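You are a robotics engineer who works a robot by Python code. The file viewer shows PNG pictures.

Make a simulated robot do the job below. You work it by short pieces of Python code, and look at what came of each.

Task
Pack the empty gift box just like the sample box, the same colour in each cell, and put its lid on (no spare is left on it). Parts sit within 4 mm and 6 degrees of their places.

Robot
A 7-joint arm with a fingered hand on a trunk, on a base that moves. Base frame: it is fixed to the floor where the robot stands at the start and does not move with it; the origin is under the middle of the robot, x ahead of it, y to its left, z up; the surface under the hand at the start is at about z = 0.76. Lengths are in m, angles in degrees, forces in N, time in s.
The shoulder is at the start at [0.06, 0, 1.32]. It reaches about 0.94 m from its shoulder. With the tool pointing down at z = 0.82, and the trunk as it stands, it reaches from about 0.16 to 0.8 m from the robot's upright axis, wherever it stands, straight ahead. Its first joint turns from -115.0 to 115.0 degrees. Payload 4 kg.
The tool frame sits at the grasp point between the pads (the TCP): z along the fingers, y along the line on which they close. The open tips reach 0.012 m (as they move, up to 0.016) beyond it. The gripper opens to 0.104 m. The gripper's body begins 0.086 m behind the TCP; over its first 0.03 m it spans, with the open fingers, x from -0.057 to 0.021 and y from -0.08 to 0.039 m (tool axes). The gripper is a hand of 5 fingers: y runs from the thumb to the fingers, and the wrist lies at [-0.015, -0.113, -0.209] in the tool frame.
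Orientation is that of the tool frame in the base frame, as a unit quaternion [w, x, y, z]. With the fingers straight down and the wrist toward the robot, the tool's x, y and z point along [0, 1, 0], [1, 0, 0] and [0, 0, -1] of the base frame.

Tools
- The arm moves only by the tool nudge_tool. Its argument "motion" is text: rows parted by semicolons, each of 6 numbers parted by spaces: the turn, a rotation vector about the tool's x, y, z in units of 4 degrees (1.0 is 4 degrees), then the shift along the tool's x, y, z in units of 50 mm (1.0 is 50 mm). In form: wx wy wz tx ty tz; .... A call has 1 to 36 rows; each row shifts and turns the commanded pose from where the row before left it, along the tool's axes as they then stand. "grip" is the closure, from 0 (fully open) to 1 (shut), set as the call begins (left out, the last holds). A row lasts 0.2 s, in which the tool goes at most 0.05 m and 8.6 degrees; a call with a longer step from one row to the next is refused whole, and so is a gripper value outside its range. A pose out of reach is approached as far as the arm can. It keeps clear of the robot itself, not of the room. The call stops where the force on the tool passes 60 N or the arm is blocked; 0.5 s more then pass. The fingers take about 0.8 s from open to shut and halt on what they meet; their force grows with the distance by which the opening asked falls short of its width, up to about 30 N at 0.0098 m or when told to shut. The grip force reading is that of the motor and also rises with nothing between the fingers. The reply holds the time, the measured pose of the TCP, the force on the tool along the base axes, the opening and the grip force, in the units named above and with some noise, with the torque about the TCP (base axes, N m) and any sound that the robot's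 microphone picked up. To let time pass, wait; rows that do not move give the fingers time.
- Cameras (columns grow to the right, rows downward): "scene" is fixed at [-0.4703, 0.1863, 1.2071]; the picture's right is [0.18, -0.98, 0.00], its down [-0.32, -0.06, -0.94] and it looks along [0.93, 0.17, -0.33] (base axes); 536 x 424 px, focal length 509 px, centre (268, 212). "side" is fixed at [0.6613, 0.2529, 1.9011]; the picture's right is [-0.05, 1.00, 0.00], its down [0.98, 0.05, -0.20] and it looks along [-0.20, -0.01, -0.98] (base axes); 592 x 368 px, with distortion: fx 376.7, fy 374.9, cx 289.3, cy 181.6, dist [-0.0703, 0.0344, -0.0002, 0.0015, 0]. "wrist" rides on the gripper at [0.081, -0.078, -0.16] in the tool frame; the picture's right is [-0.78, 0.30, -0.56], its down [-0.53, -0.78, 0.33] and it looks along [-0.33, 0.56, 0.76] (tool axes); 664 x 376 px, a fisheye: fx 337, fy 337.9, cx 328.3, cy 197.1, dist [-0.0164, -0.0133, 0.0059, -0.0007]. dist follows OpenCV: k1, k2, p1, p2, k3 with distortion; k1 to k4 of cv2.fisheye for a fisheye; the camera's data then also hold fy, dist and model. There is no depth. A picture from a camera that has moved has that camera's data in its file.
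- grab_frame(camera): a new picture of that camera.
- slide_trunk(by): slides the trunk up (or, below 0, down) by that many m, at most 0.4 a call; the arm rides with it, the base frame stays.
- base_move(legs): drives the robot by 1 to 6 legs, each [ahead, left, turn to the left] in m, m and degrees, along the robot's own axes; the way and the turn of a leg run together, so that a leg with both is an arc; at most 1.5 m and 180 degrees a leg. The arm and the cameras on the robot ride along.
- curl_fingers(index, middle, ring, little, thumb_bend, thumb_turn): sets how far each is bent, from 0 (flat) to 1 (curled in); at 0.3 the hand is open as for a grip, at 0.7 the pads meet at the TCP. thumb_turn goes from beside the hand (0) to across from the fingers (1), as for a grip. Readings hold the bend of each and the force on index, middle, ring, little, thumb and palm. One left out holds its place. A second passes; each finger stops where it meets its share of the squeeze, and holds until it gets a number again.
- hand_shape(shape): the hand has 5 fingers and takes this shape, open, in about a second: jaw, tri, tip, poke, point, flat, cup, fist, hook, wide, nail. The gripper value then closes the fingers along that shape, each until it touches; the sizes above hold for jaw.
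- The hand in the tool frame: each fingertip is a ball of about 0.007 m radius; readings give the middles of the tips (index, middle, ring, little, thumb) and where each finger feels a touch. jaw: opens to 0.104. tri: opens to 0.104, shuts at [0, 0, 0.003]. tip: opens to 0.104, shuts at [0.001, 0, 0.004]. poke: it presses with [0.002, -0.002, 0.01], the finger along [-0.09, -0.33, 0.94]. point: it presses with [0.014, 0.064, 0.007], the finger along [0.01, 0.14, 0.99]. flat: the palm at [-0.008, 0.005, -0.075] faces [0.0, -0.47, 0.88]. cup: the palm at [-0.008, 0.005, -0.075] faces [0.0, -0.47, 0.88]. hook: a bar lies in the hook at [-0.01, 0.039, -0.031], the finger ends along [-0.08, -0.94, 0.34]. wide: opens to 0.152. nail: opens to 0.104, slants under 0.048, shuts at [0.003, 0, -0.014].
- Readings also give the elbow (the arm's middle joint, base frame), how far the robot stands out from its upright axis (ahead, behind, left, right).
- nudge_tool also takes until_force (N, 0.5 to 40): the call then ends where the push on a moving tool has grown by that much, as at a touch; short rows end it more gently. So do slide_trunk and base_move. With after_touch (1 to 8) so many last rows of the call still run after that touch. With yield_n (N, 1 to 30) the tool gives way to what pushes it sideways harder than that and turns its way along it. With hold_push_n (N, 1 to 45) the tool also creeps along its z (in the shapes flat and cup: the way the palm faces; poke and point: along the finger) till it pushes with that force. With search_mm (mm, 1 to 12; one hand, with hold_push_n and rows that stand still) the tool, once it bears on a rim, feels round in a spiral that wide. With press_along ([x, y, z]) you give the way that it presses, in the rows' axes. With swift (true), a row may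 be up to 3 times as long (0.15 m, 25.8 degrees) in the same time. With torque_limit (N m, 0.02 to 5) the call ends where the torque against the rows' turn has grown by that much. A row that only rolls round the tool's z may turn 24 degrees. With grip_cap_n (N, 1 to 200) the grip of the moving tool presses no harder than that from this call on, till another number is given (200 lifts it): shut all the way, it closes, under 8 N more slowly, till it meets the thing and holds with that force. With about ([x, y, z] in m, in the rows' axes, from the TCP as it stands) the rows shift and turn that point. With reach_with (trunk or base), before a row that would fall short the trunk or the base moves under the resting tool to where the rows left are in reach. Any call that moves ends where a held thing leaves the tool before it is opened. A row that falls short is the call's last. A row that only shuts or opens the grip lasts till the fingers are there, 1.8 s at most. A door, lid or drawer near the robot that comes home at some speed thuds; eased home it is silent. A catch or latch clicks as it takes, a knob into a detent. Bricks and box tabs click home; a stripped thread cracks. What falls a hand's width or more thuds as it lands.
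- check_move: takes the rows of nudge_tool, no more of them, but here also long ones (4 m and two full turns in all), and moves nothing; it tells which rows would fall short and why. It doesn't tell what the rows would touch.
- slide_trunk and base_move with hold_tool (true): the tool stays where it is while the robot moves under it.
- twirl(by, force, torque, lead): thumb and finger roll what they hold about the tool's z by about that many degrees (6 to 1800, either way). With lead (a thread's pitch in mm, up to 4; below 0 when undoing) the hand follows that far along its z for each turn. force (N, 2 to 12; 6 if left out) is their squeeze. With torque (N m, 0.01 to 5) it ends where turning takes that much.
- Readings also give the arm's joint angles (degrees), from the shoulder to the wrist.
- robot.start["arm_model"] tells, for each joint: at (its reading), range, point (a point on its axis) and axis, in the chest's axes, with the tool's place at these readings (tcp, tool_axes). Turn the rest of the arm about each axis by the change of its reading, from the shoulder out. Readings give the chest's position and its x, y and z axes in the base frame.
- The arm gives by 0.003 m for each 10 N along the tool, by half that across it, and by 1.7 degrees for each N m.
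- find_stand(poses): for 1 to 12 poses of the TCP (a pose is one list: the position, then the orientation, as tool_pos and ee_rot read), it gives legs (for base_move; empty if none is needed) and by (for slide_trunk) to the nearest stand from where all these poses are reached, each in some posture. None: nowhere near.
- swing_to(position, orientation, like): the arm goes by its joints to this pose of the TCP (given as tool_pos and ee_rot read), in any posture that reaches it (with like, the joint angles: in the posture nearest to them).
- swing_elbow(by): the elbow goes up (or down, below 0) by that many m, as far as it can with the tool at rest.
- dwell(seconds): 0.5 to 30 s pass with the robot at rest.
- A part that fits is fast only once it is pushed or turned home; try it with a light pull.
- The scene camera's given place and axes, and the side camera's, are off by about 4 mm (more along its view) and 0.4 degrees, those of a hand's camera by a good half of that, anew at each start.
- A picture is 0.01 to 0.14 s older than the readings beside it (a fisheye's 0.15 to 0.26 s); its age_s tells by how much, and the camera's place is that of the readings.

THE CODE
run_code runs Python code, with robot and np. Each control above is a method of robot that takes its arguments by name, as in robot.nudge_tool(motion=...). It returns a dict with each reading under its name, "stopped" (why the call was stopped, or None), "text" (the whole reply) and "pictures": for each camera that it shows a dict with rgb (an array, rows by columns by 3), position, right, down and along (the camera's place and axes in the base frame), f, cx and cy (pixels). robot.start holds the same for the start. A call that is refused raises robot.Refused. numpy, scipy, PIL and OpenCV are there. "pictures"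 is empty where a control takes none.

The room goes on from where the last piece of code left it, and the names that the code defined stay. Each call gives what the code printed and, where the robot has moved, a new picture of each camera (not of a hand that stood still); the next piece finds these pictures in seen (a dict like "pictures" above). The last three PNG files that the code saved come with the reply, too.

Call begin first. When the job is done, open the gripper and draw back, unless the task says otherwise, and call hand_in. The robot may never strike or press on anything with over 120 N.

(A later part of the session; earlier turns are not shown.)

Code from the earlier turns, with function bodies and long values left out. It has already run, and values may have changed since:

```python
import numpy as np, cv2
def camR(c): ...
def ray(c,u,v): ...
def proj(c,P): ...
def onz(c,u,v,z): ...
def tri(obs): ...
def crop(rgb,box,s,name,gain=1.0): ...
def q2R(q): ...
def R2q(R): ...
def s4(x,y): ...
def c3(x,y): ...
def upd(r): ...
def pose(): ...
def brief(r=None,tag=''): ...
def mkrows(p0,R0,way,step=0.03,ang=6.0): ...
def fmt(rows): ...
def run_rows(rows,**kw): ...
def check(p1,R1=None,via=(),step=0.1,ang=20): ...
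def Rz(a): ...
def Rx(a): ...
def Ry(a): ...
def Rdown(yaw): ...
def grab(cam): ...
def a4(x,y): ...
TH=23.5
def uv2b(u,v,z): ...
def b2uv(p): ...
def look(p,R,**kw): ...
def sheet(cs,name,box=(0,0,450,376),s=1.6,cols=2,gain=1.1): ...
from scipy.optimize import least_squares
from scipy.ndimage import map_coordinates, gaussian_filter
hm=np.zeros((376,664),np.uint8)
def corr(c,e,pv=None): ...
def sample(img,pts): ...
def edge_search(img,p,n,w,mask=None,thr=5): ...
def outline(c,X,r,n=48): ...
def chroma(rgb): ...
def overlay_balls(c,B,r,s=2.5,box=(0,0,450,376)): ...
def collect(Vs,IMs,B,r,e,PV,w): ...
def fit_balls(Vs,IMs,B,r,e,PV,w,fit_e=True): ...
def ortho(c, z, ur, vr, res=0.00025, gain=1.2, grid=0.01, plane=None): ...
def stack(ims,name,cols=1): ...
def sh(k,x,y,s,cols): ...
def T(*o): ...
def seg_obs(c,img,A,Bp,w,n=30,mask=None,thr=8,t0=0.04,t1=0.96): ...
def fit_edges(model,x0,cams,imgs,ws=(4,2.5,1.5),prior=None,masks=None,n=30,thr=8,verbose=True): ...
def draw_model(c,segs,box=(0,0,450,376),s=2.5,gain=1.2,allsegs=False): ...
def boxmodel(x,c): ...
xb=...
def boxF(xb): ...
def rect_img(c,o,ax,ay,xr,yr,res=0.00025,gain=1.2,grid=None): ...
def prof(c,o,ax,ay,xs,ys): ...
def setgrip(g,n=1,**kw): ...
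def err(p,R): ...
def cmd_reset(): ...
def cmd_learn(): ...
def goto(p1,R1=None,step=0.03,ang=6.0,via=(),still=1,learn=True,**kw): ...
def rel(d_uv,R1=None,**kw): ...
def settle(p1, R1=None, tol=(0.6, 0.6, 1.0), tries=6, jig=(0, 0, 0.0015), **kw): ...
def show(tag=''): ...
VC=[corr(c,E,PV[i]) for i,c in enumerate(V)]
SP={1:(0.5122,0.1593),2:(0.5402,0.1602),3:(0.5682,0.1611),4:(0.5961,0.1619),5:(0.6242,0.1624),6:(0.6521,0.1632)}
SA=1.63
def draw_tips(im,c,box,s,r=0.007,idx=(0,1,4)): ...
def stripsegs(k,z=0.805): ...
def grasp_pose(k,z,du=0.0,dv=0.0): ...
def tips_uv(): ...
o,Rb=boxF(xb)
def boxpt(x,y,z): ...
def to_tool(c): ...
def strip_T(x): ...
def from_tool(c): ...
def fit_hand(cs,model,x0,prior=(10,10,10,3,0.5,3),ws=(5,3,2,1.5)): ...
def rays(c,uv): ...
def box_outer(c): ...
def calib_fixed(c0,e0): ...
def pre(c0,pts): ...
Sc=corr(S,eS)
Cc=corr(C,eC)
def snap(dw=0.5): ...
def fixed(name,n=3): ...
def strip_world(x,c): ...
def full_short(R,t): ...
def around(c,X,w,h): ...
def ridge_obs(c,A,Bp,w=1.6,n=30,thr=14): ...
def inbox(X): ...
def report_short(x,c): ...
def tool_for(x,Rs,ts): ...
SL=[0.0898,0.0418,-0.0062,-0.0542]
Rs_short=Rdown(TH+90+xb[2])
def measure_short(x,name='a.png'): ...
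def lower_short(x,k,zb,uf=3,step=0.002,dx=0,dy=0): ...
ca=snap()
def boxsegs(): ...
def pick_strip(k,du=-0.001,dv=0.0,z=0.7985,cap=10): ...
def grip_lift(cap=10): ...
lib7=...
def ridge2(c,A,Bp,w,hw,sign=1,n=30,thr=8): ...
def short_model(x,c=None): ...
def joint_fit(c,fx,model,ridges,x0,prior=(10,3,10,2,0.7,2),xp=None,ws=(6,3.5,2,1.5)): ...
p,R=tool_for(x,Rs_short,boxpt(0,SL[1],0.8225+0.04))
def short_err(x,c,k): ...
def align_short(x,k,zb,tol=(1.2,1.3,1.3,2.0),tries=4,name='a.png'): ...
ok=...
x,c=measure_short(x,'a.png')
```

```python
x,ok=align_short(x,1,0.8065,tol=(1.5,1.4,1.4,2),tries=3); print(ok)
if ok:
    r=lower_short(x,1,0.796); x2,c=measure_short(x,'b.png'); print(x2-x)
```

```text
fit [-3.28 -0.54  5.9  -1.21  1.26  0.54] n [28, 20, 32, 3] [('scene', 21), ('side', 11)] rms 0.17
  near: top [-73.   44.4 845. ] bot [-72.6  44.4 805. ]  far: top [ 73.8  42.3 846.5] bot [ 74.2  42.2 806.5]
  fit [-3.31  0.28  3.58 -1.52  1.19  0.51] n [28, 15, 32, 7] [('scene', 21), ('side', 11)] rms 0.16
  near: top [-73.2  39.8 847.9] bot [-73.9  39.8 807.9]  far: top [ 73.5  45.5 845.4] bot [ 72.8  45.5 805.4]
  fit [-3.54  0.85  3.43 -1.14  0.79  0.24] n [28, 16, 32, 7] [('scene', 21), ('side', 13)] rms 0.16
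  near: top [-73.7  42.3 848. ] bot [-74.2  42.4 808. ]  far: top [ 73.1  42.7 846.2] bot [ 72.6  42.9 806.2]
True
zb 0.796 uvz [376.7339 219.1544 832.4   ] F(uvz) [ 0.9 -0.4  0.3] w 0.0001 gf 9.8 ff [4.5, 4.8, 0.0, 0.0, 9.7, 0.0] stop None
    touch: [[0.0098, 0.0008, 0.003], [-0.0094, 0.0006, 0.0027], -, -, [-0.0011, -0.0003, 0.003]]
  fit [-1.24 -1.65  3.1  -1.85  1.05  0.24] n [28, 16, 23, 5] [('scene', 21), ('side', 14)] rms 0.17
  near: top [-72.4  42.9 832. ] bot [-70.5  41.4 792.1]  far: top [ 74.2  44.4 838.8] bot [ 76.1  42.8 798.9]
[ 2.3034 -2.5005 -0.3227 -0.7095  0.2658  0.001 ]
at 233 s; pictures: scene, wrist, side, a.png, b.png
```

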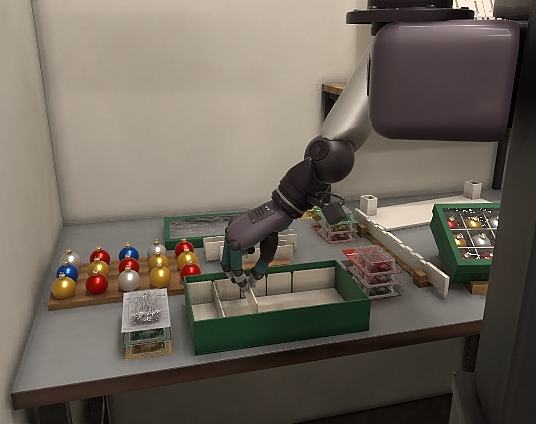

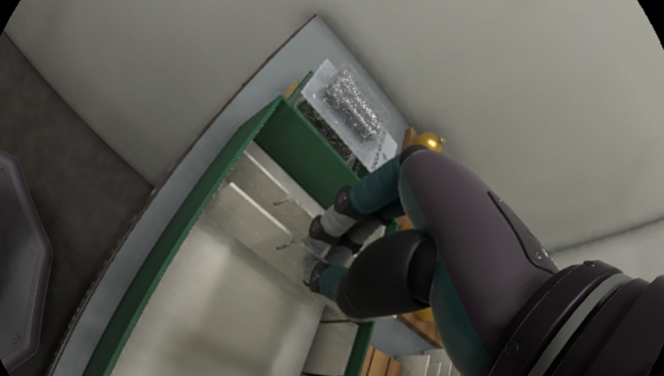

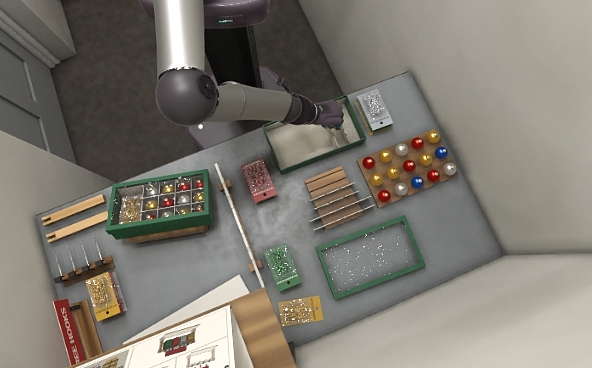

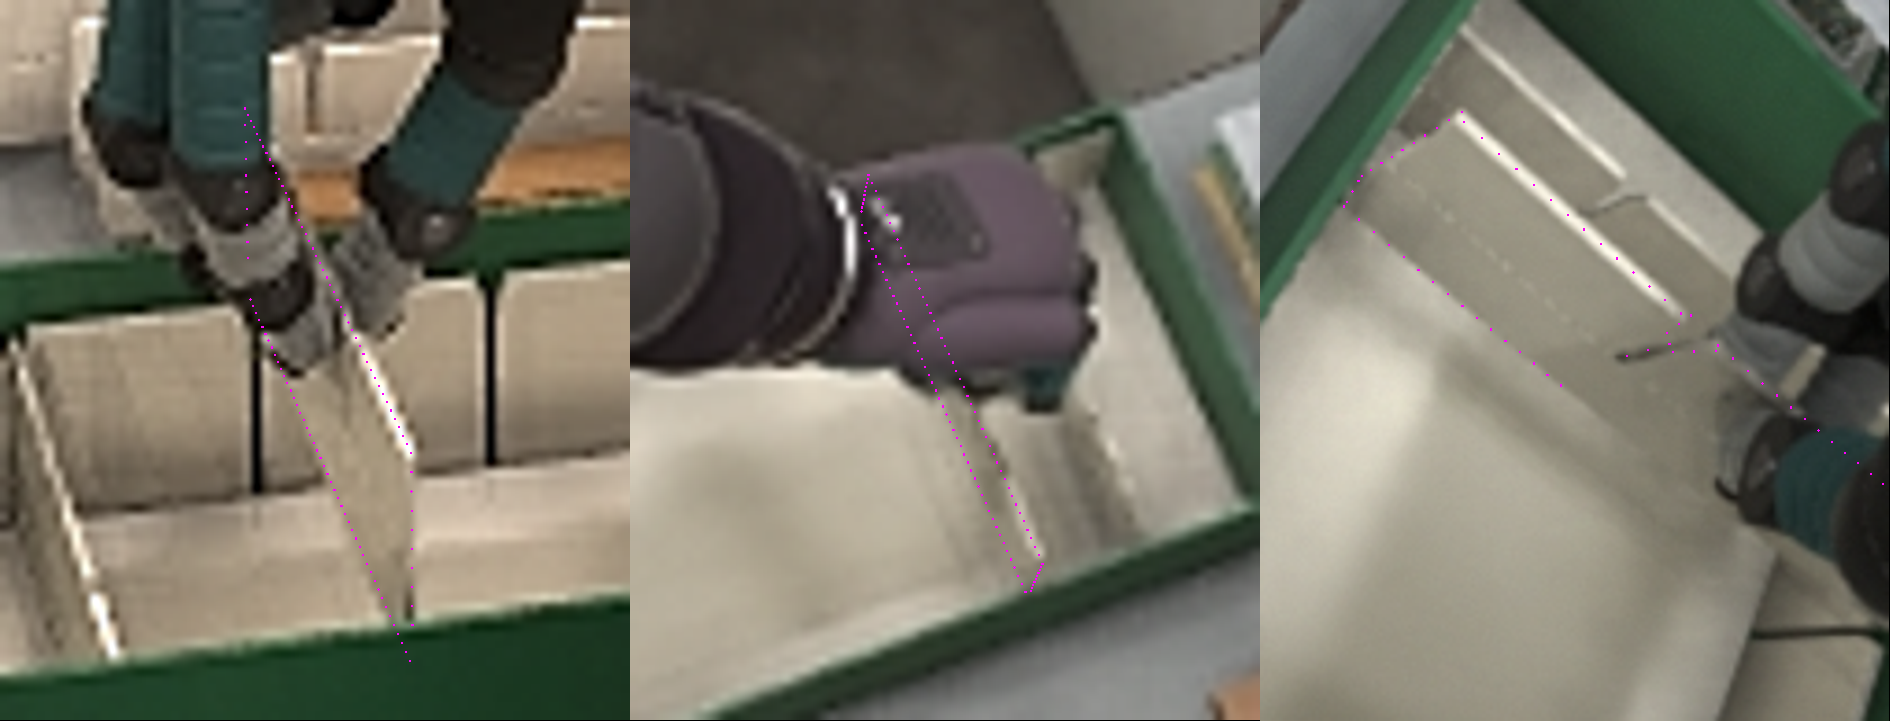

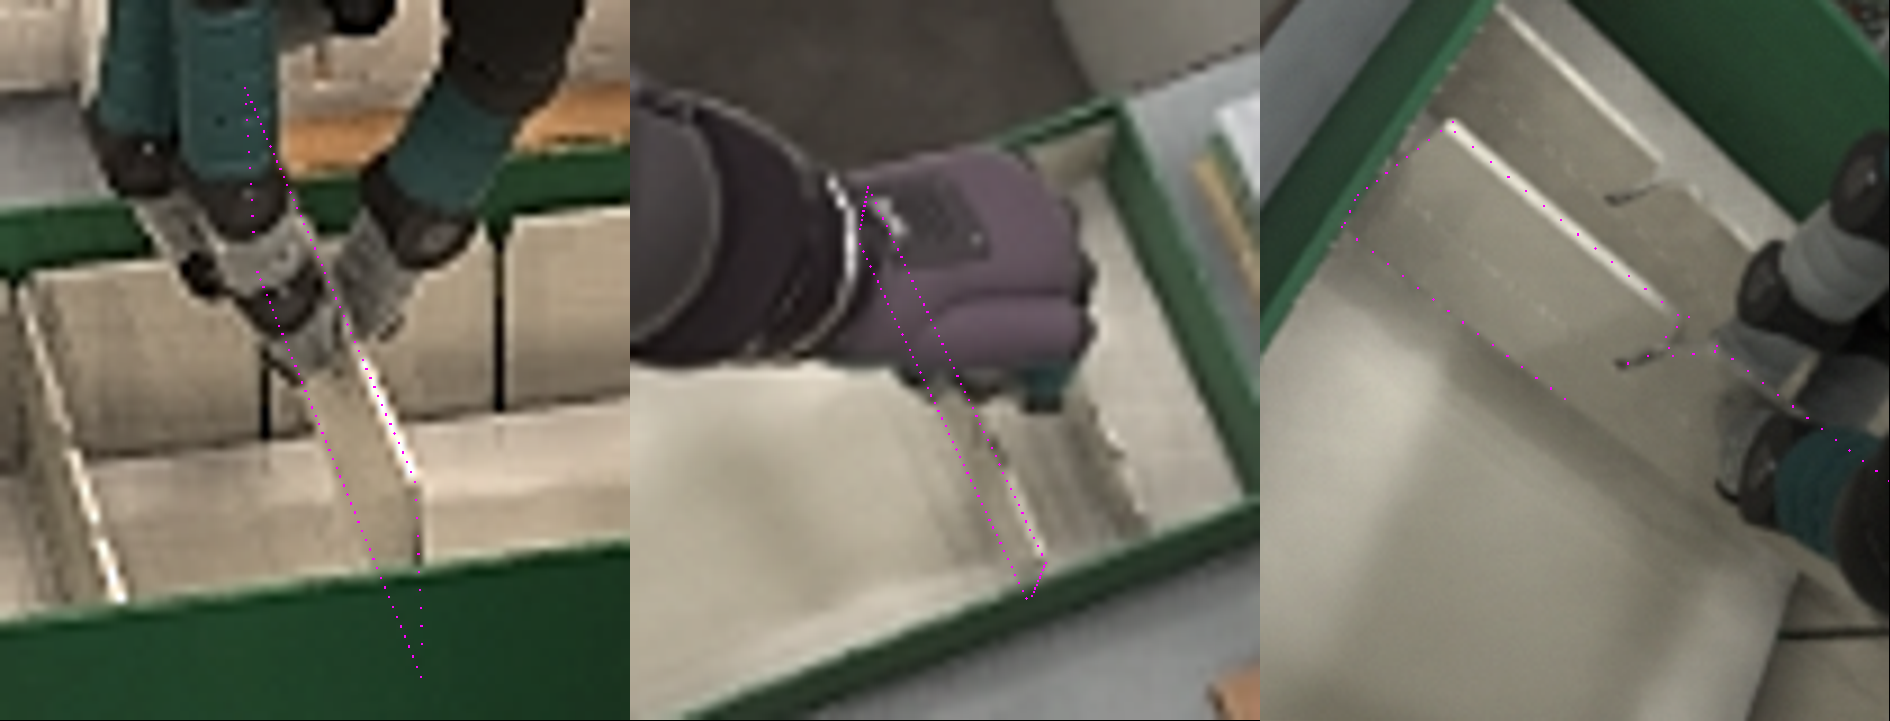

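```python
x=x2
r=lower_short(x,1,0.7965,step=0.001,dx=-0.0005); x2,c=measure_short(x,'a.png'); print(x2-x)
draw_model(c,boxsegs(),(130,60,430,376),3.5).save('b.png')
```

```text
zb 0.796 uvz [375.1349 217.2325 834.2   ] F(uvz) [-0.2 -0.4  0.3] w 0.0001 gf 10.1 ff [4.5, 4.9, 0.0, 0.1, 9.6, 0.1] stop None
    touch: [[0.009, 0.0005, 0.0033], [-0.0083, -0.0003, 0.0034], -, -, [-0.0015, -0.0018, 0.0031]]
  fit [-1.62 -1.7   2.63 -1.34  0.96  0.5 ] n [28, 13, 30, 5] [('scene', 21), ('side', 9)] rms 0.16
  near: top [-74.1  41.6 836.1] bot [-74.   42.  796.1]  far: top [ 72.7  43.  836.4] bot [ 72.8  43.4 796.4]
[-0.3813 -0.0508 -0.4758  0.5135 -0.0978  0.2534]
at 235 s; pictures: scene, wrist, side, a.png, b.png
```

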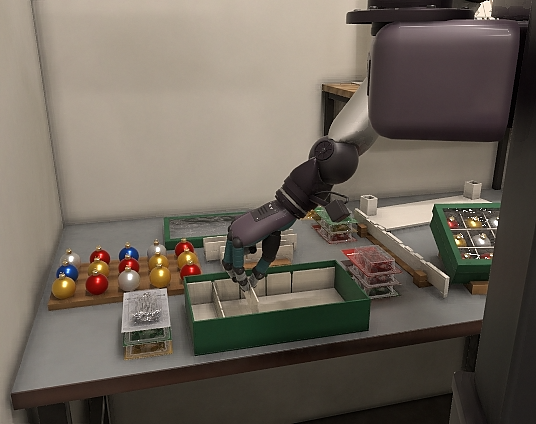

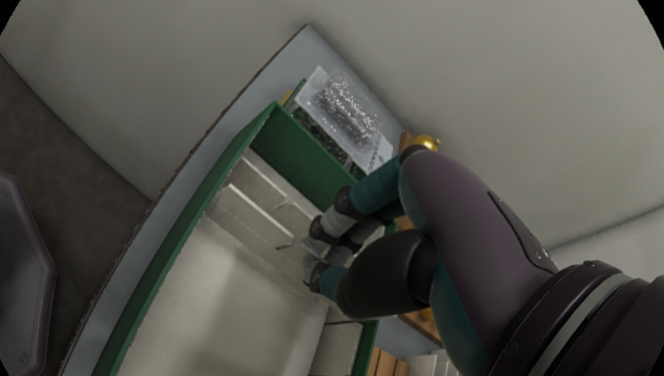

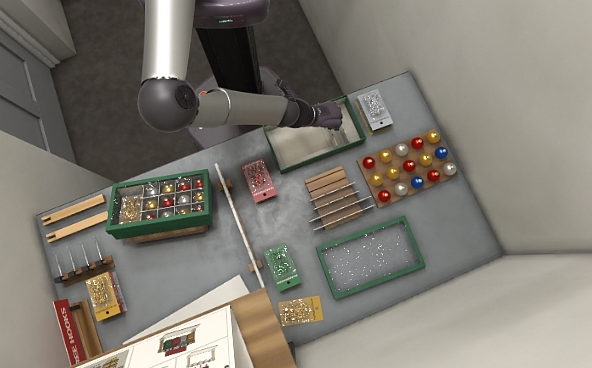

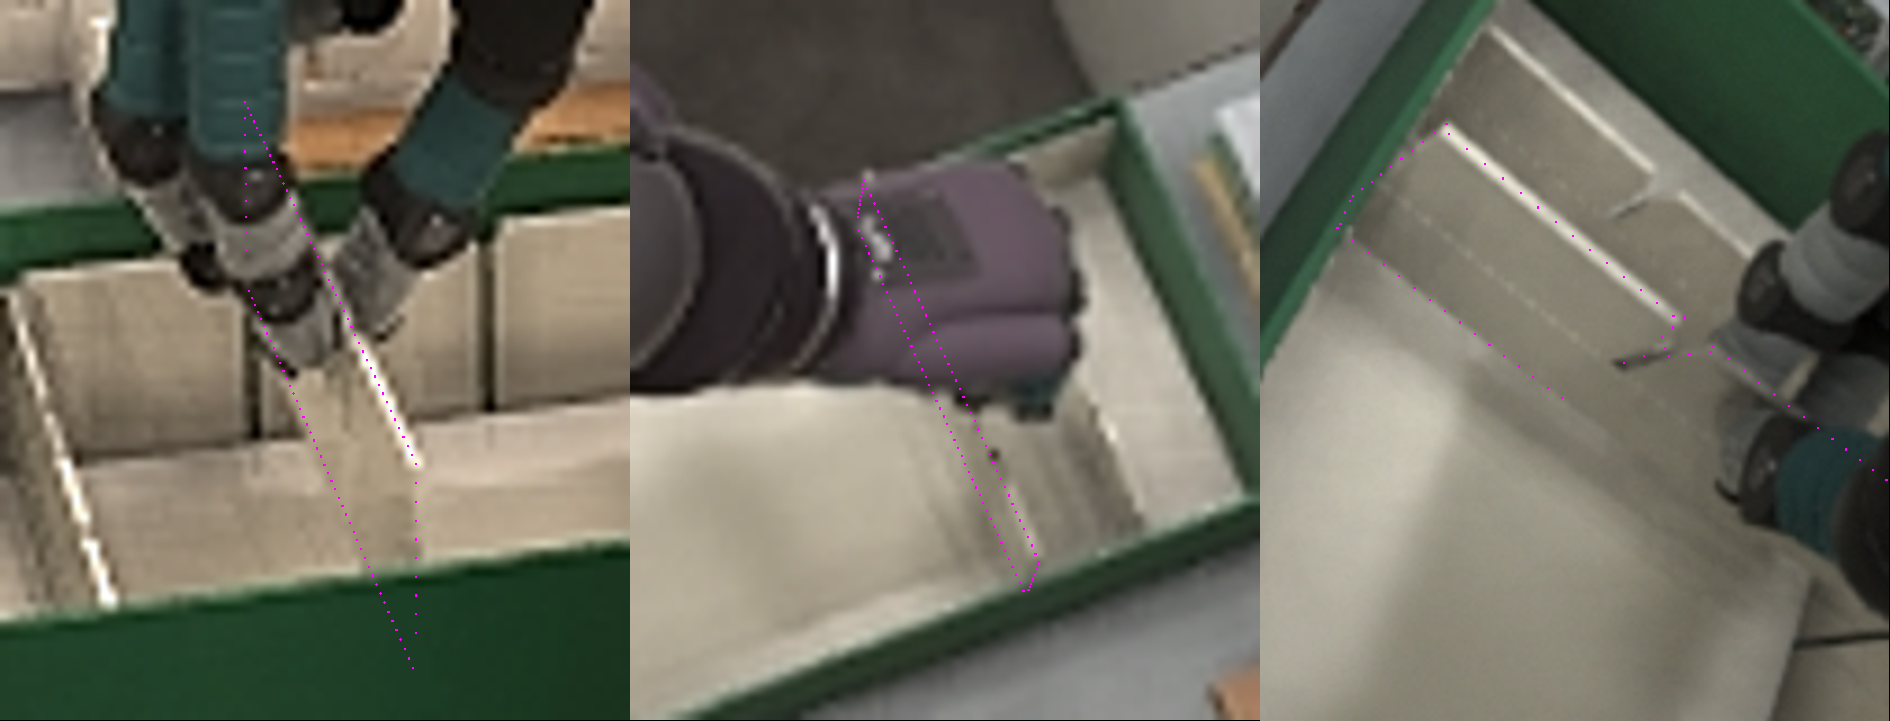

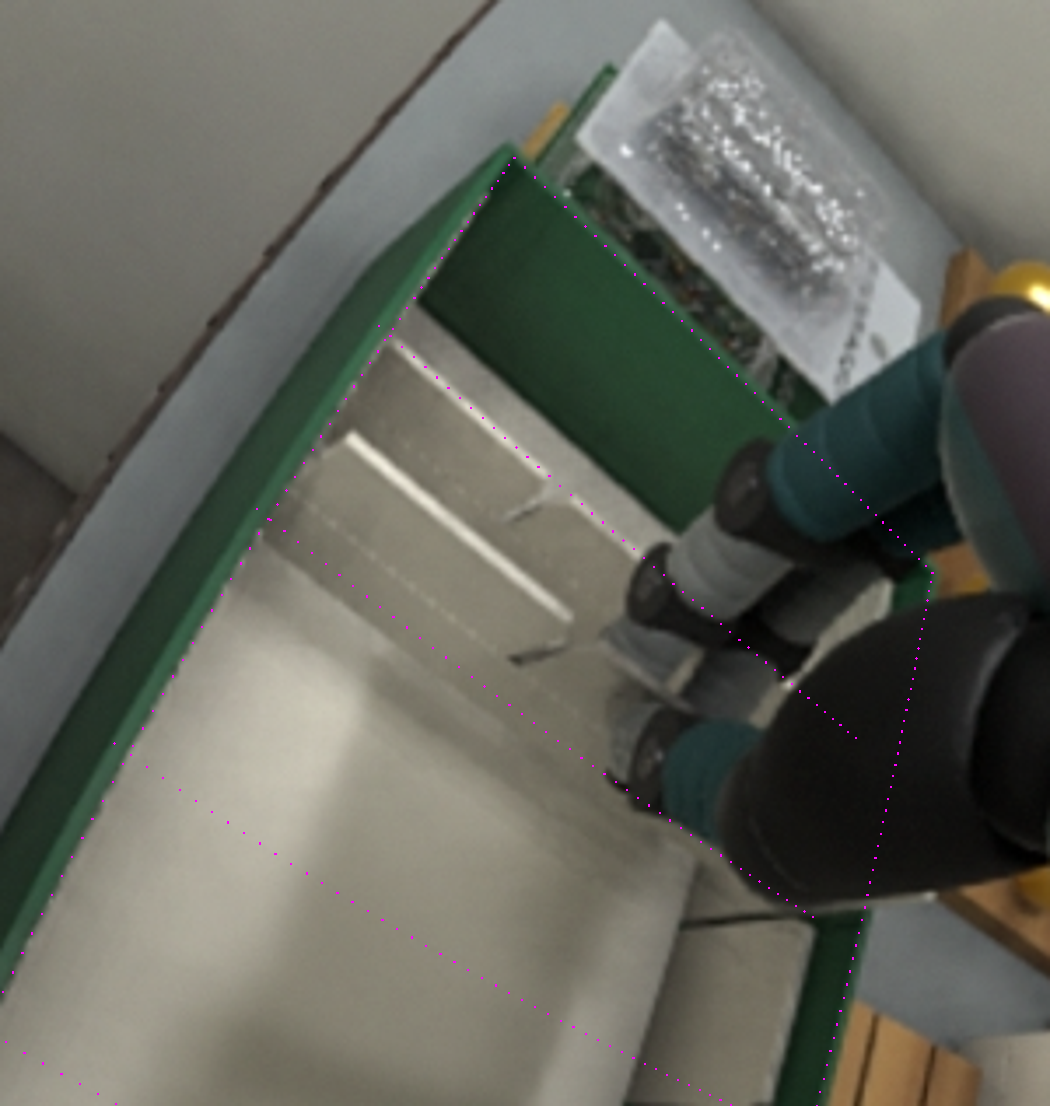

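```python
x=x2
r=lower_short(x,1,0.787); x2,c=measure_short(x,'a.png'); print(x2-x)
if not r['stopped'] and abs(x2[1]-x[1])<1.5:
    x=x2; r=lower_short(x,1,0.7615,uf=3.5); x2,c=measure_short(x,'b.png'); print(x2-x)
```

```text
zb 0.787 uvz [374.3135 215.845  825.8   ] F(uvz) [0.1 0.7 1. ] w 0.0001 gf 9.6 ff [4.7, 4.8, 0.0, 0.1, 9.5, 0.0] stop None
    touch: [[0.0091, 0.0007, 0.0039], [-0.0085, 0.0002, 0.0025], -, -, [-0.0009, -0.0006, 0.003]]
  fit [-2.46 -0.89  2.17 -1.68  0.84  0.54] n [28, 11, 28, 6] [('scene', 21), ('side', 8)] rms 0.16
  near: top [-73.7  41.  828.4] bot [-74.3  41.5 788.4]  far: top [ 73.1  42.3 826.2] bot [ 72.5  42.8 786.2]
[-0.8438  0.8063 -0.4579 -0.3394 -0.1193  0.0496]
zb 0.761 uvz [374.2259 219.1544 799.7   ] F(uvz) [ 0.1 -0.2  0.3] w 0.0001 gf 9.7 ff [4.7, 4.4, 0.0, 0.0, 9.1, 0.0] stop None
    touch: [[0.0077, 0.0014, 0.0032], [-0.0077, 0.0011, 0.0037], -, -, [-0.0002, -0.0016, 0.0028]]
  fit [-2.26  0.36  1.3  -1.72  0.82  0.86] n [27, 3, 25, 6] [('scene', 10)] rms 0.11
  near: top [-73.4  42.2 802.3] bot [-74.1  41.9 762.3]  far: top [ 73.3  44.2 799.6] bot [ 72.6  43.9 759.6]
[ 0.2074  1.2492 -0.87   -0.0442 -0.0147  0.3137]
at 241 s; pictures: scene, wrist, side, a.png, b.png
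```

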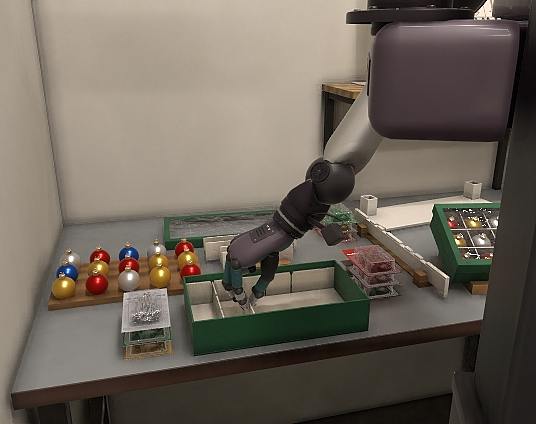

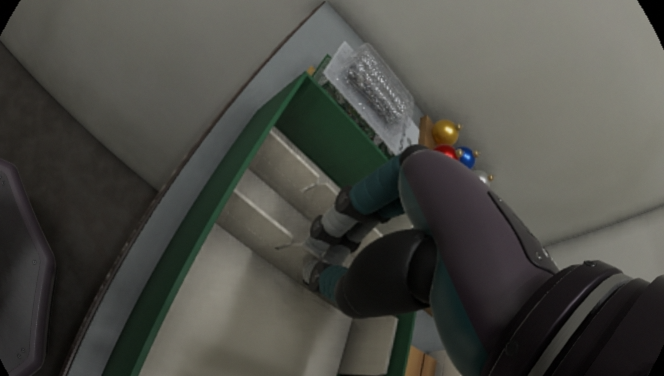

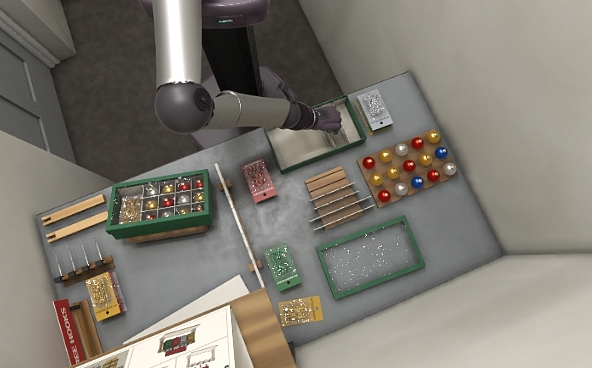

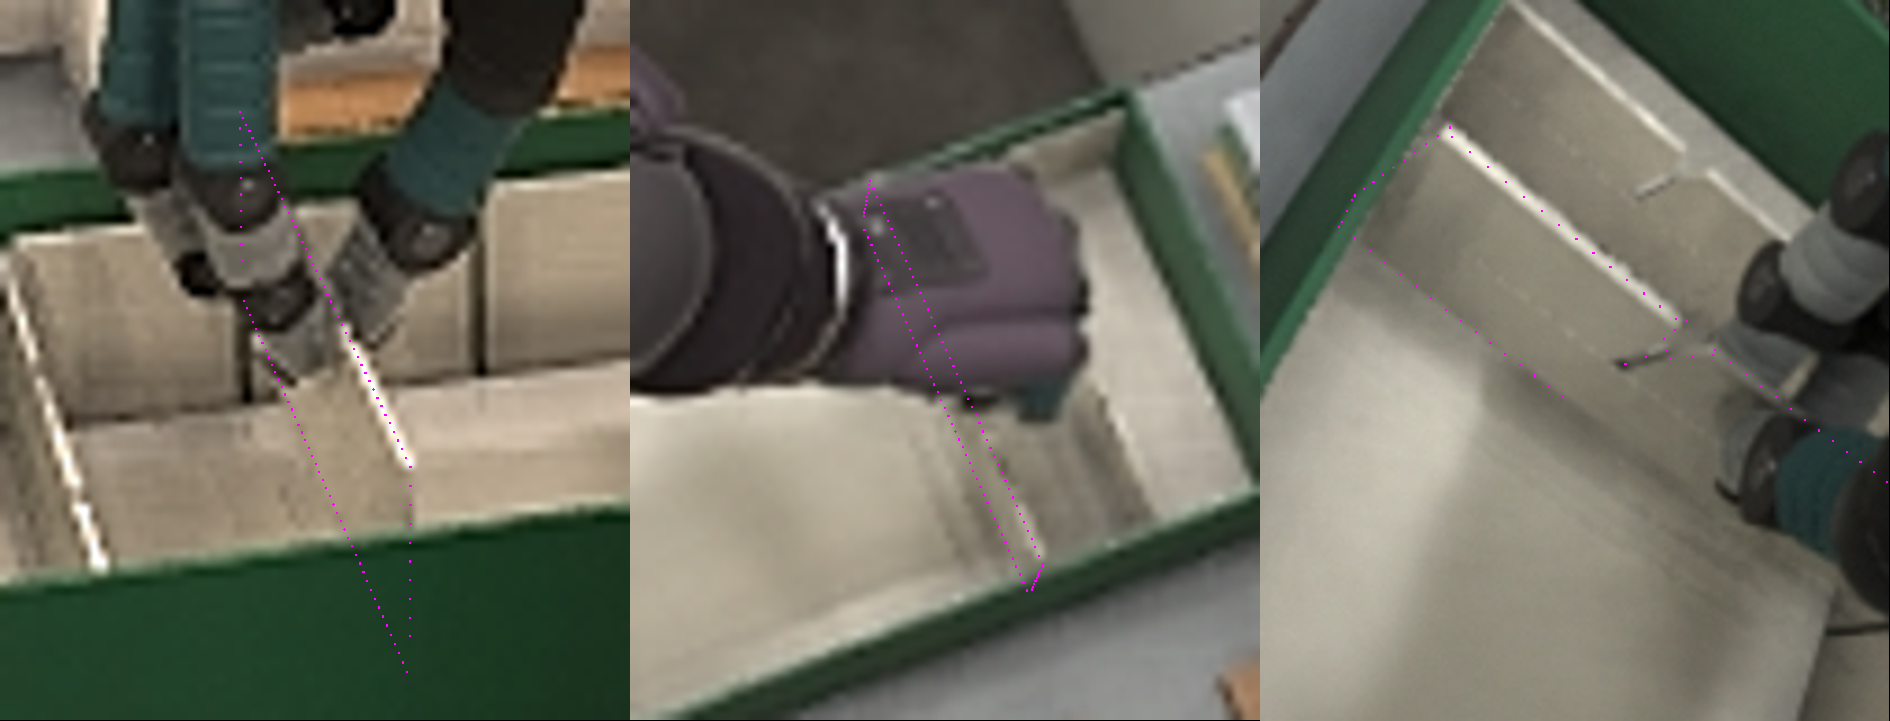

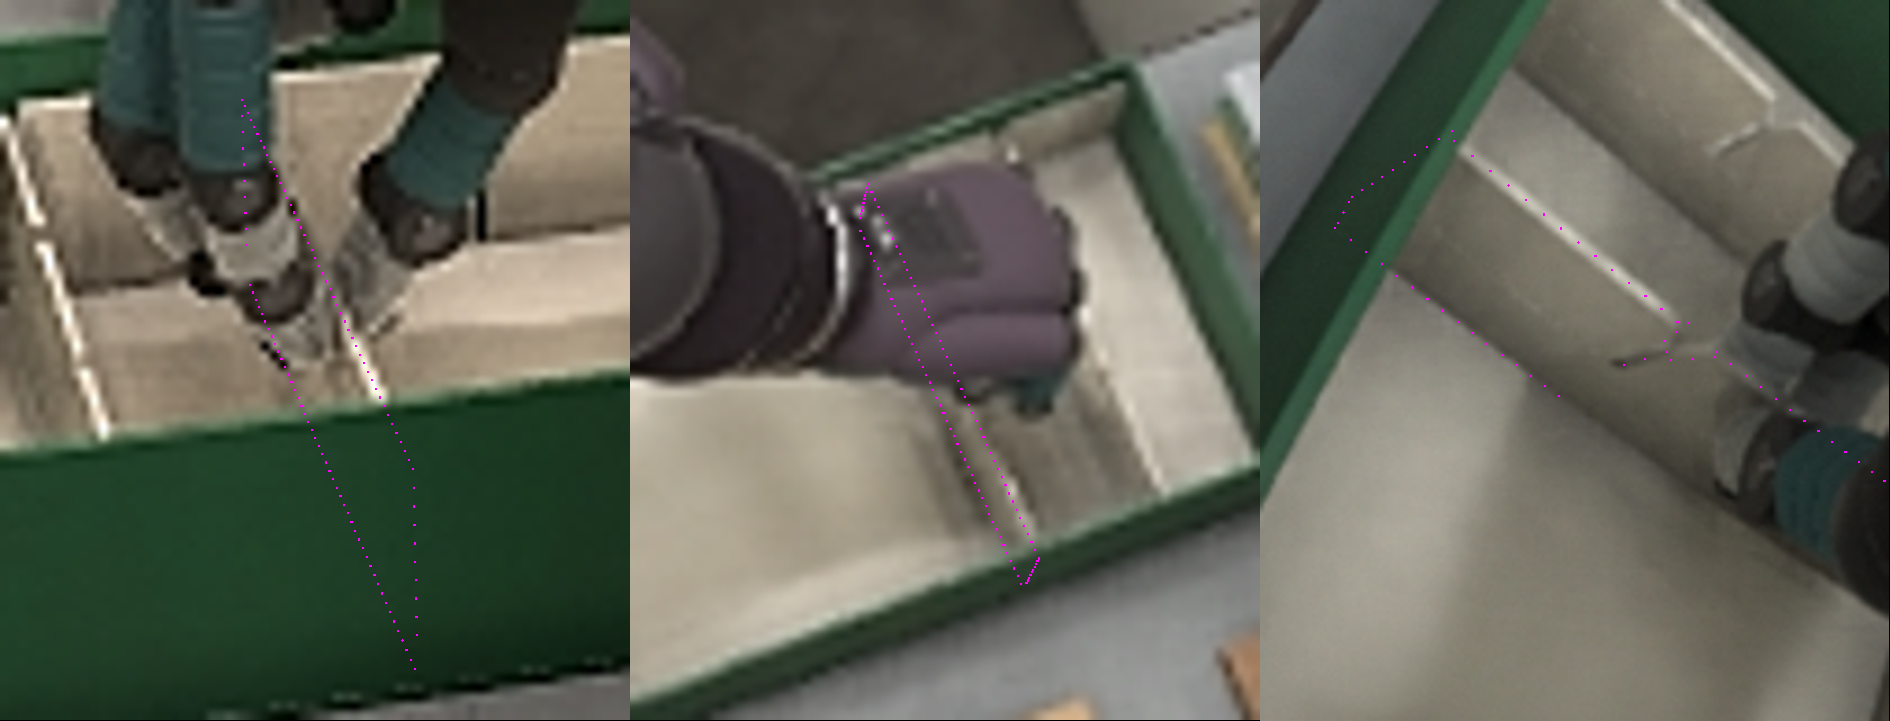

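```python
lib8=r'''
ZR=0.8169
def box_rim(x,c):
    R=Rz(TH+x[2]); o_=uv2b(x[0],x[1],0); F=lambda *p:o_+R@np.array(p); W,L,z=0.077,0.140,ZR; cp=R.T@(np.array(c['position'])-o_); segs=[]
    for s in (1,-1):
        segs.append((F(s*(W-.0015),-L+.004,z),F(s*(W-.0015),L-.004,z),True)); segs.append((F(-W+.004,s*(L-.0015),z),F(W-.004,s*(L-.0015),z),True))
    return segs
def box_fit(cs,x0,verbose=True):
    # silhouette edges of the rim: green against not green
    x=np.array(x0[:3],float)
    def model(x,c):
        R=Rz(TH+x[2]); o_=uv2b(x[0],x[1],0); F=lambda *p:o_+R@np.array(p); W,L,z=0.077,0.140,ZR; cp=R.T@(np.array(c['position'])-o_); segs=[]
        for s in (1,-1):
            if s*cp[0]<W-0.005: segs.append((F(s*W,-L,z),F(s*W,L,z),s*R[:,0]))
            elif s*cp[0]>W+0.01: segs.append((F(s*(W-.003),-L,z),F(s*(W-.003),L,z),-s*R[:,0]))
            if s*cp[1]<L-0.005: segs.append((F(-W,s*L,z),F(W,s*L,z),s*R[:,1]))
            elif s*cp[1]>L+0.01: segs.append((F(-W,s*(L-.003),z),F(W,s*(L-.003),z),-s*R[:,1]))
        return segs
    for w in (6,3,2):
        ob=[]
        for vi,c in enumerate(cs):
            f=gaussian_filter(c['rgb'].astype(float),(0.6,0.6,0)); gr=f[...,1]-(f[...,0]+f[...,2])/2; img=f
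            ww=w if c.get('model')=='fisheye' else w/2
            for si,(A,Bp,out) in enumerate(model(x,c)):
                t=np.linspace(.04,.96,40); Pp=A+(Bp-A)*t[:,None]; p=proj(c,Pp); nn=proj(c,Pp+out*1e-3)-p; d=proj(c,Pp+(Bp-A)*1e-3)-p; d/=np.linalg.norm(d,axis=1)[:,None]
                nn-=d*(nn*d).sum(1)[:,None]; nn/=np.linalg.norm(nn,axis=1)[:,None]
                s=np.arange(-ww,ww+.01,0.2); pts=p[:,None]+nn[:,None]*s[None,:,None]; g=lambda q,im:map_coordinates(im,[q[...,1],q[...,0]],order=1,mode='nearest')
                rr=f[...,0]
                sc_=(g(pts-nn[:,None]*1.2,gr)-g(pts+nn[:,None]*1.2,gr))
                i=sc_.argmax(1); ar=np.arange(len(t)); q=pts[ar,i]; ok=(i>0)&(i<len(s)-1)&(sc_[ar,i]>10)&(g(q+nn*2.5,gr)<12)&(g(q-nn*1.5,gr)>14)
                # refine on the red channel, which is sharp
                s2=np.arange(-1.5,1.51,0.1); p2=q[:,None]+nn[:,None]*s2[None,:,None]; g2=g(p2+nn[:,None]*.6,rr)-g(p2-nn[:,None]*.6,rr); j=g2.argmax(1); good=(j>0)&(j<len(s2)-1)&(g2[ar,j]>6)
                q=p2[ar,j]; ok&=good; H,W_=rr.shape; ok&=(q[:,0]>3)&(q[:,0]<W_-4)&(q[:,1]>3)&(q[:,1]<H-4)
                if ok.sum()>=5: ob.append((vi,si,rays(c,q[ok])@camR(c)))
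        def res(x_):
            out=[]
            for vi,si,rr in ob:
                A,Bp,_=model(x_,cs[vi])[si]; cp=cs[vi]['position']; n=np.cross(A-cp,Bp-cp); out.append(rr@(n/np.linalg.norm(n))*cs[vi]['f'])
            o_=np.concatenate(out); o_=np.sign(o_)*np.sqrt(2*0.4**2*np.log1p((o_/0.4)**2/2)); return np.r_[o_,(x_-np.array(x0[:3]))/[0.005,0.005,2]]
        s_=least_squares(res,x,x_scale=[.001,.001,.1]); x=s_.x
    if verbose: print('  box u %.1f v %.1f yaw %.2f'%(x[0]*1000,x[1]*1000,x[2]),[len(k[2]) for k in ob],'rms %.2f'%np.sqrt(np.mean(s_.fun[:-3]**2)))
    return x
def set_box(x):
    global o,Rb,Rs_short
    xb[:3]=x[:3]; o,Rb=boxF(xb); Rs_short=Rdown(TH+90+xb[2])
'''
open('lib8.py','w').write(lib8); exec(lib8)
setgrip(0.9,2); show()
rel([0,0,0.03],step=0.005,until_force=3); show()
goto(uv2b(0.42,0.16,0.89),Rdown(TH+60),step=0.025); ca2=snap(); sc=fixed('scene')
print('before'); box_fit([ca],xb); box_fit([Cc],xb); box_fit([Sc],xb); box_fit([VC[i] for i in (4,5,9,10,11,12,13)],xb)
print('now'); box_fit([ca2],xb); box_fit([sc],xb)
draw_model(ca2,boxsegs(),(0,0,400,376),3.2).save('a.png')
```

```text
uvz [374.0943 219.1026 799.5   ] F(uvz) [-0.  -0.8 -0.8] w 0.0098 gf 0.0 ff [0.1, 0.0, 0.0, 0.1, 0.0, 0.1] stop None
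 uvz [374.5847 217.4718 829.2   ] F(uvz) [-0.1  0.1 -0.2] w 0.0098 gf 0.0 ff [0.1, 0.1, 0.0, 0.1, 0.1, 0.1] stop None
before
  box u 377.8 v 175.6 yaw 0.96 [22, 12, 30] rms 0.28
  box u 378.0 v 176.4 yaw 0.98 [38, 33, 35, 9] rms 0.22
  box u 377.9 v 176.1 yaw 0.57 [19] rms 0.15
  box u 377.9 v 176.2 yaw 0.65 [35, 9, 19, 13, 40, 15, 36, 11, 15, 20, 37, 12, 40, 33, 18, 8, 29, 5, 38, 38, 6, 39, 6, 8] rms 0.44
now
  box u 376.9 v 176.6 yaw 0.89 [27, 12, 32] rms 0.22
  box u 376.9 v 177.7 yaw 1.20 [39, 34, 32, 24] rms 0.30
at 246 s; pictures: scene, wrist, side, a.png
```

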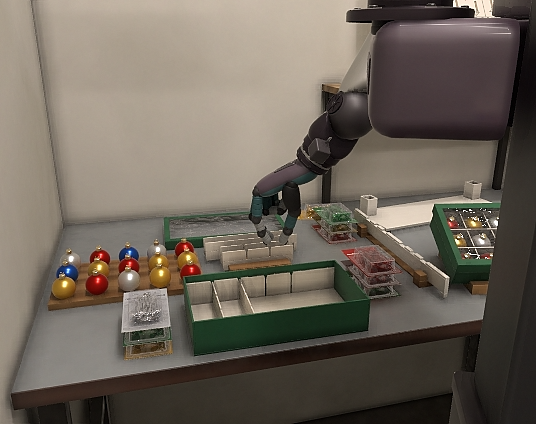

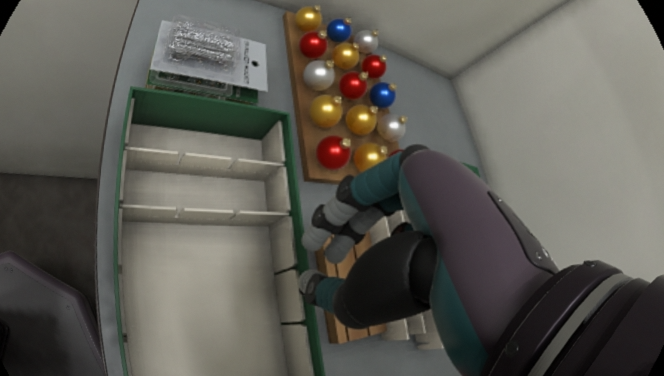

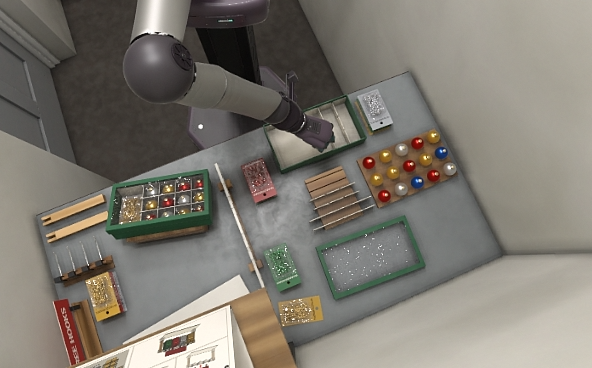

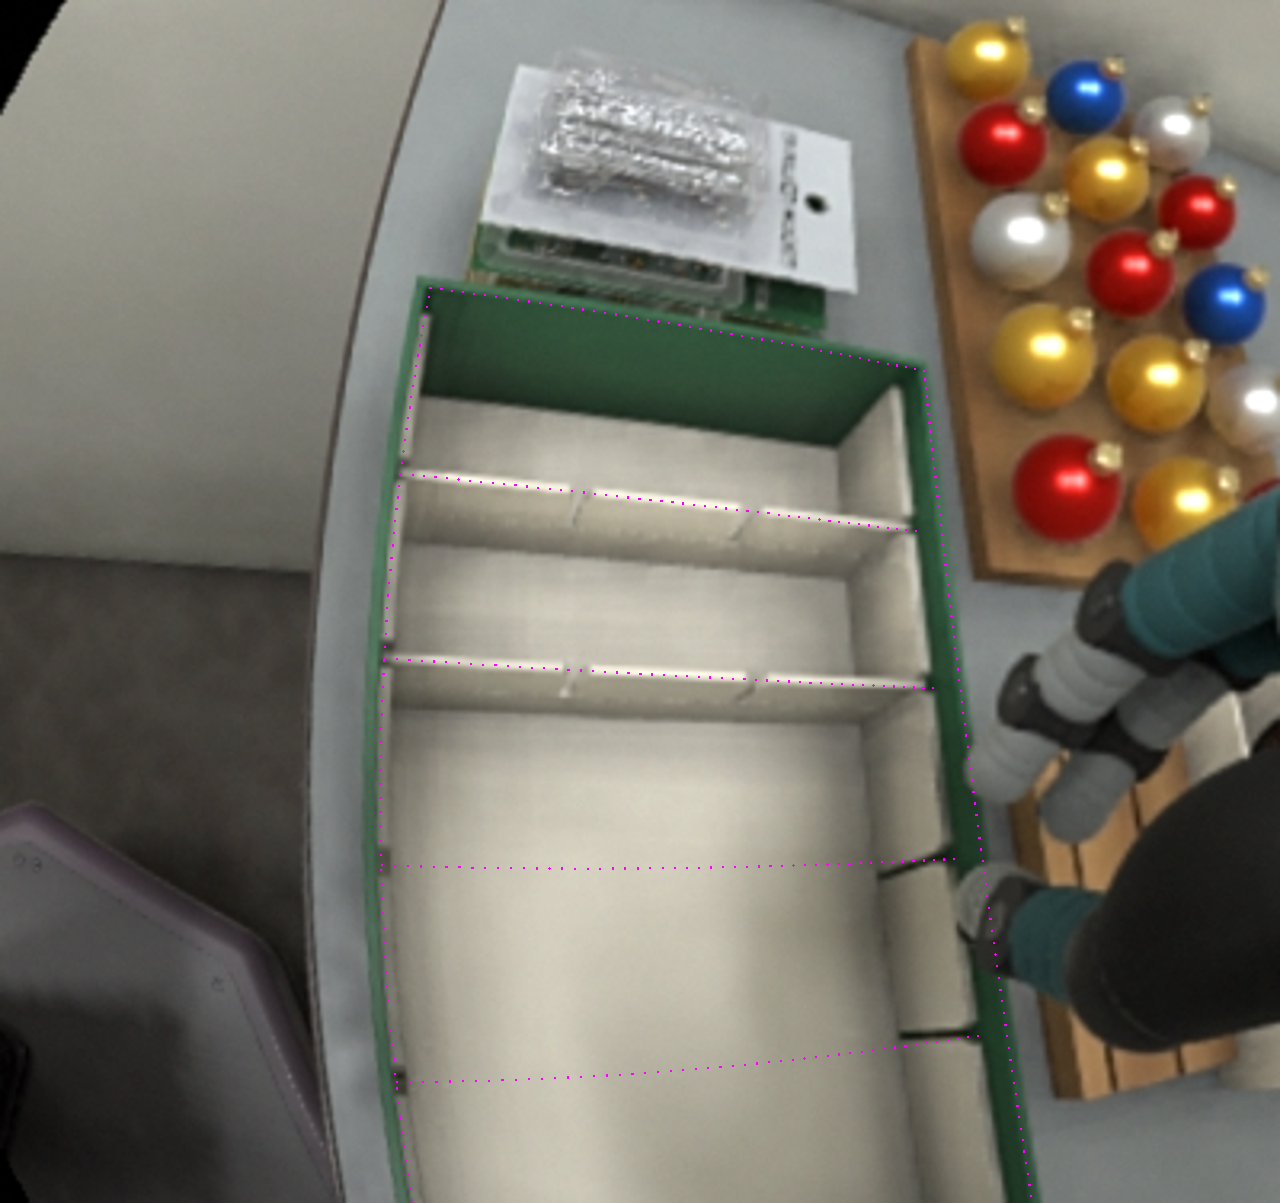

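```python
set_box([0.3769,0.1773,0.8])
goto(uv2b(0.58,0.09,0.88),Rdown(TH),step=0.025); cb=snap()
def rack_top(c,k):
    A,Bp,_=stripsegs(k,0.8045)[0]; q=ridge2(c,A,Bp,5,2.5,1,60); q=q[hm[q[:,1].astype(int),q[:,0].astype(int)]==0]
    X=np.array([b2uv(onz(c,*k_,0.8045)) for k_ in q]); d=X[:,0]-(SP[k][0]-(X[:,1]-SP[k][1])*np.tan(np.radians(SA)))
    return float(np.median(d))
print([round(rack_top(cb,k)*1000,1) for k in (3,4,5,6)])
d3=rack_top(cb,3)
r=pick_strip(3,du=-0.0017+d3*0.7)
```

```text
[-0.2, -0.1, -0.2, -0.1]
opening 0.0091
down uvz [566.6856 161.9683 802.8   ] F(uvz) [ 0.2 -0.3 -0.1] w 0.0095 gf 0.0 ff [0.0, 0.0, 0.0, 0.0, 0.1, 0.1] stop None
[[577.5 170.3 798.8]
 [578.1 153.2 801.8]
 [555.1 160.9 798.4]]
at 257 s; pictures: scene, wrist, side
```

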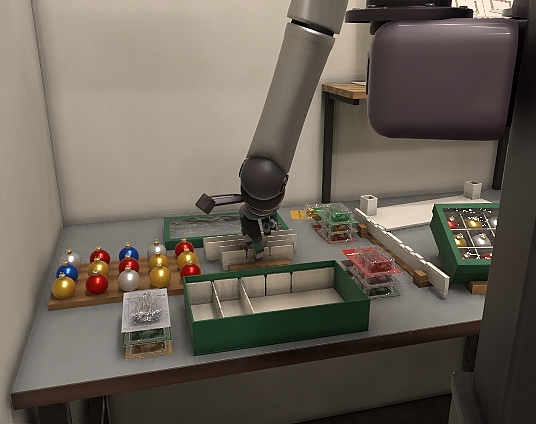

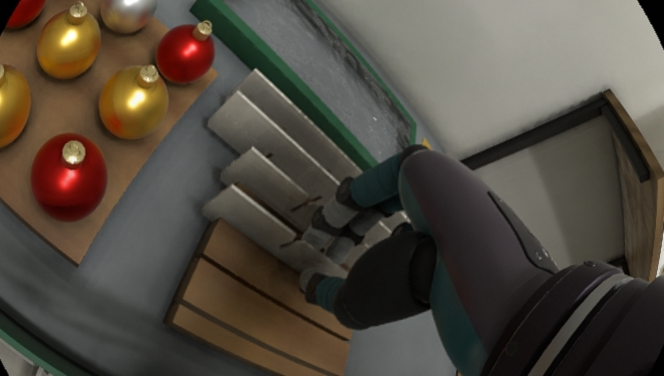

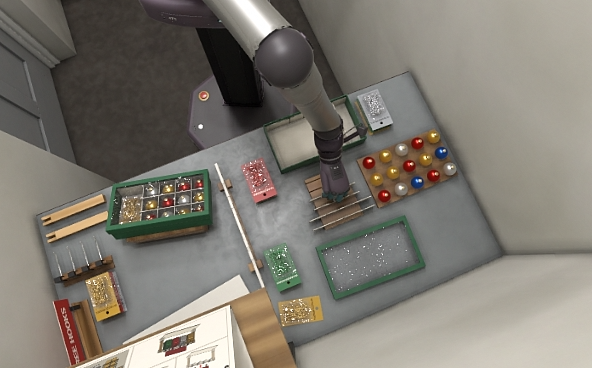

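```python
rel([0,0,-0.001],step=0.001,until_force=3); show()
def carry_short(k):
    x=np.array([-2.5,0,2.5,0,0.5,-0.3])
    p,R=tool_for(x,Rs_short,boxpt(0,SL[k],0.885)); goto(p,R,step=0.012,ang=3); show()
    x,c=measure_short(x); x,c=measure_short(x)
    return align_short(x,k,0.822,tol=(1.3,2,2,2.5),tries=3)
r=grip_lift(14)
if not r['stopped']: x,ok=carry_short(2); print(ok)
```

```text
uvz [566.6856 161.9683 802.8   ] F(uvz) [ 0.2  0.  -0.3] w 0.0095 gf 0.0 ff [0.1, 0.0, 0.0, 0.1, 0.0, 0.0] stop None
grip uvz [566.8012 161.4818 801.1   ] F(uvz) [ 1.1  1.4 -0.3] w 0.0012 gf 14.0 ff [6.4, 5.2, 0.1, 0.1, 11.2, 0.1] stop None
    touch: [[0.0082, 0.0001, 0.0026], [-0.0091, 0.001, 0.0032], -, -, [0.0002, -0.0016, 0.0022]]
[[572.7 168.4 796.4]
 [571.9 152.2 799.9]
 [559.9 161.5 798.5]]
lift uvz [565.6847 161.4221 826.3   ] F(uvz) [0.5 0.1 1.1] w 0.0011 gf 13.8 ff [6.0, 5.5, 0.1, 0.0, 11.5, 0.1] stop None
    touch: [[0.008, -0.0002, 0.0027], [-0.009, 0.0015, 0.0028], -, -, [-0.0003, -0.0021, 0.0016]]
 uvz [377.1632 168.4803 882.8   ] F(uvz) [ 0.3 -0.3 -0.3] w 0.0004 gf 13.8 ff [6.0, 4.9, 0.0, 0.0, 10.8, 0.0] stop None
    touch: [[0.0079, -0.0001, 0.003], [-0.009, 0.0012, 0.0024], -, -, [-0.0001, -0.0004, 0.0028]]
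  fit [-1.47  0.57 -1.16 -2.35  0.78 -1.46] n [25, 19, 32, 4] [('scene', 21), ('side', 11)] rms 0.16
  near: top [-70.6 -11.  887.9] bot [-71.1 -11.8 847.9]  far: top [ 75.9  -1.2 885.7] bot [ 75.3  -2.  845.7]
  fit [-1.44  0.59 -1.3  -2.33  0.93 -1.44] n [25, 15, 32, 4] [('scene', 21), ('side', 14)] rms 0.17
  near: top [-70.6 -11.1 887.9] bot [-71.2 -11.9 848. ]  far: top [ 75.8  -0.9 885.6] bot [ 75.3  -1.7 845.6]
  fit [-1.48  1.17 -1.49 -2.02  1.08 -0.91] n [28, 19, 32, 4] [('scene', 18), ('side', 14)] rms 0.16
  near: top [-73.6  -6.6 863.1] bot [-74.3  -6.8 823.1]  far: top [ 73.2  -5.5 860.7] bot [ 72.5  -5.7 820.8]
True
at 274 s; pictures: scene, wrist, side, a.png
```

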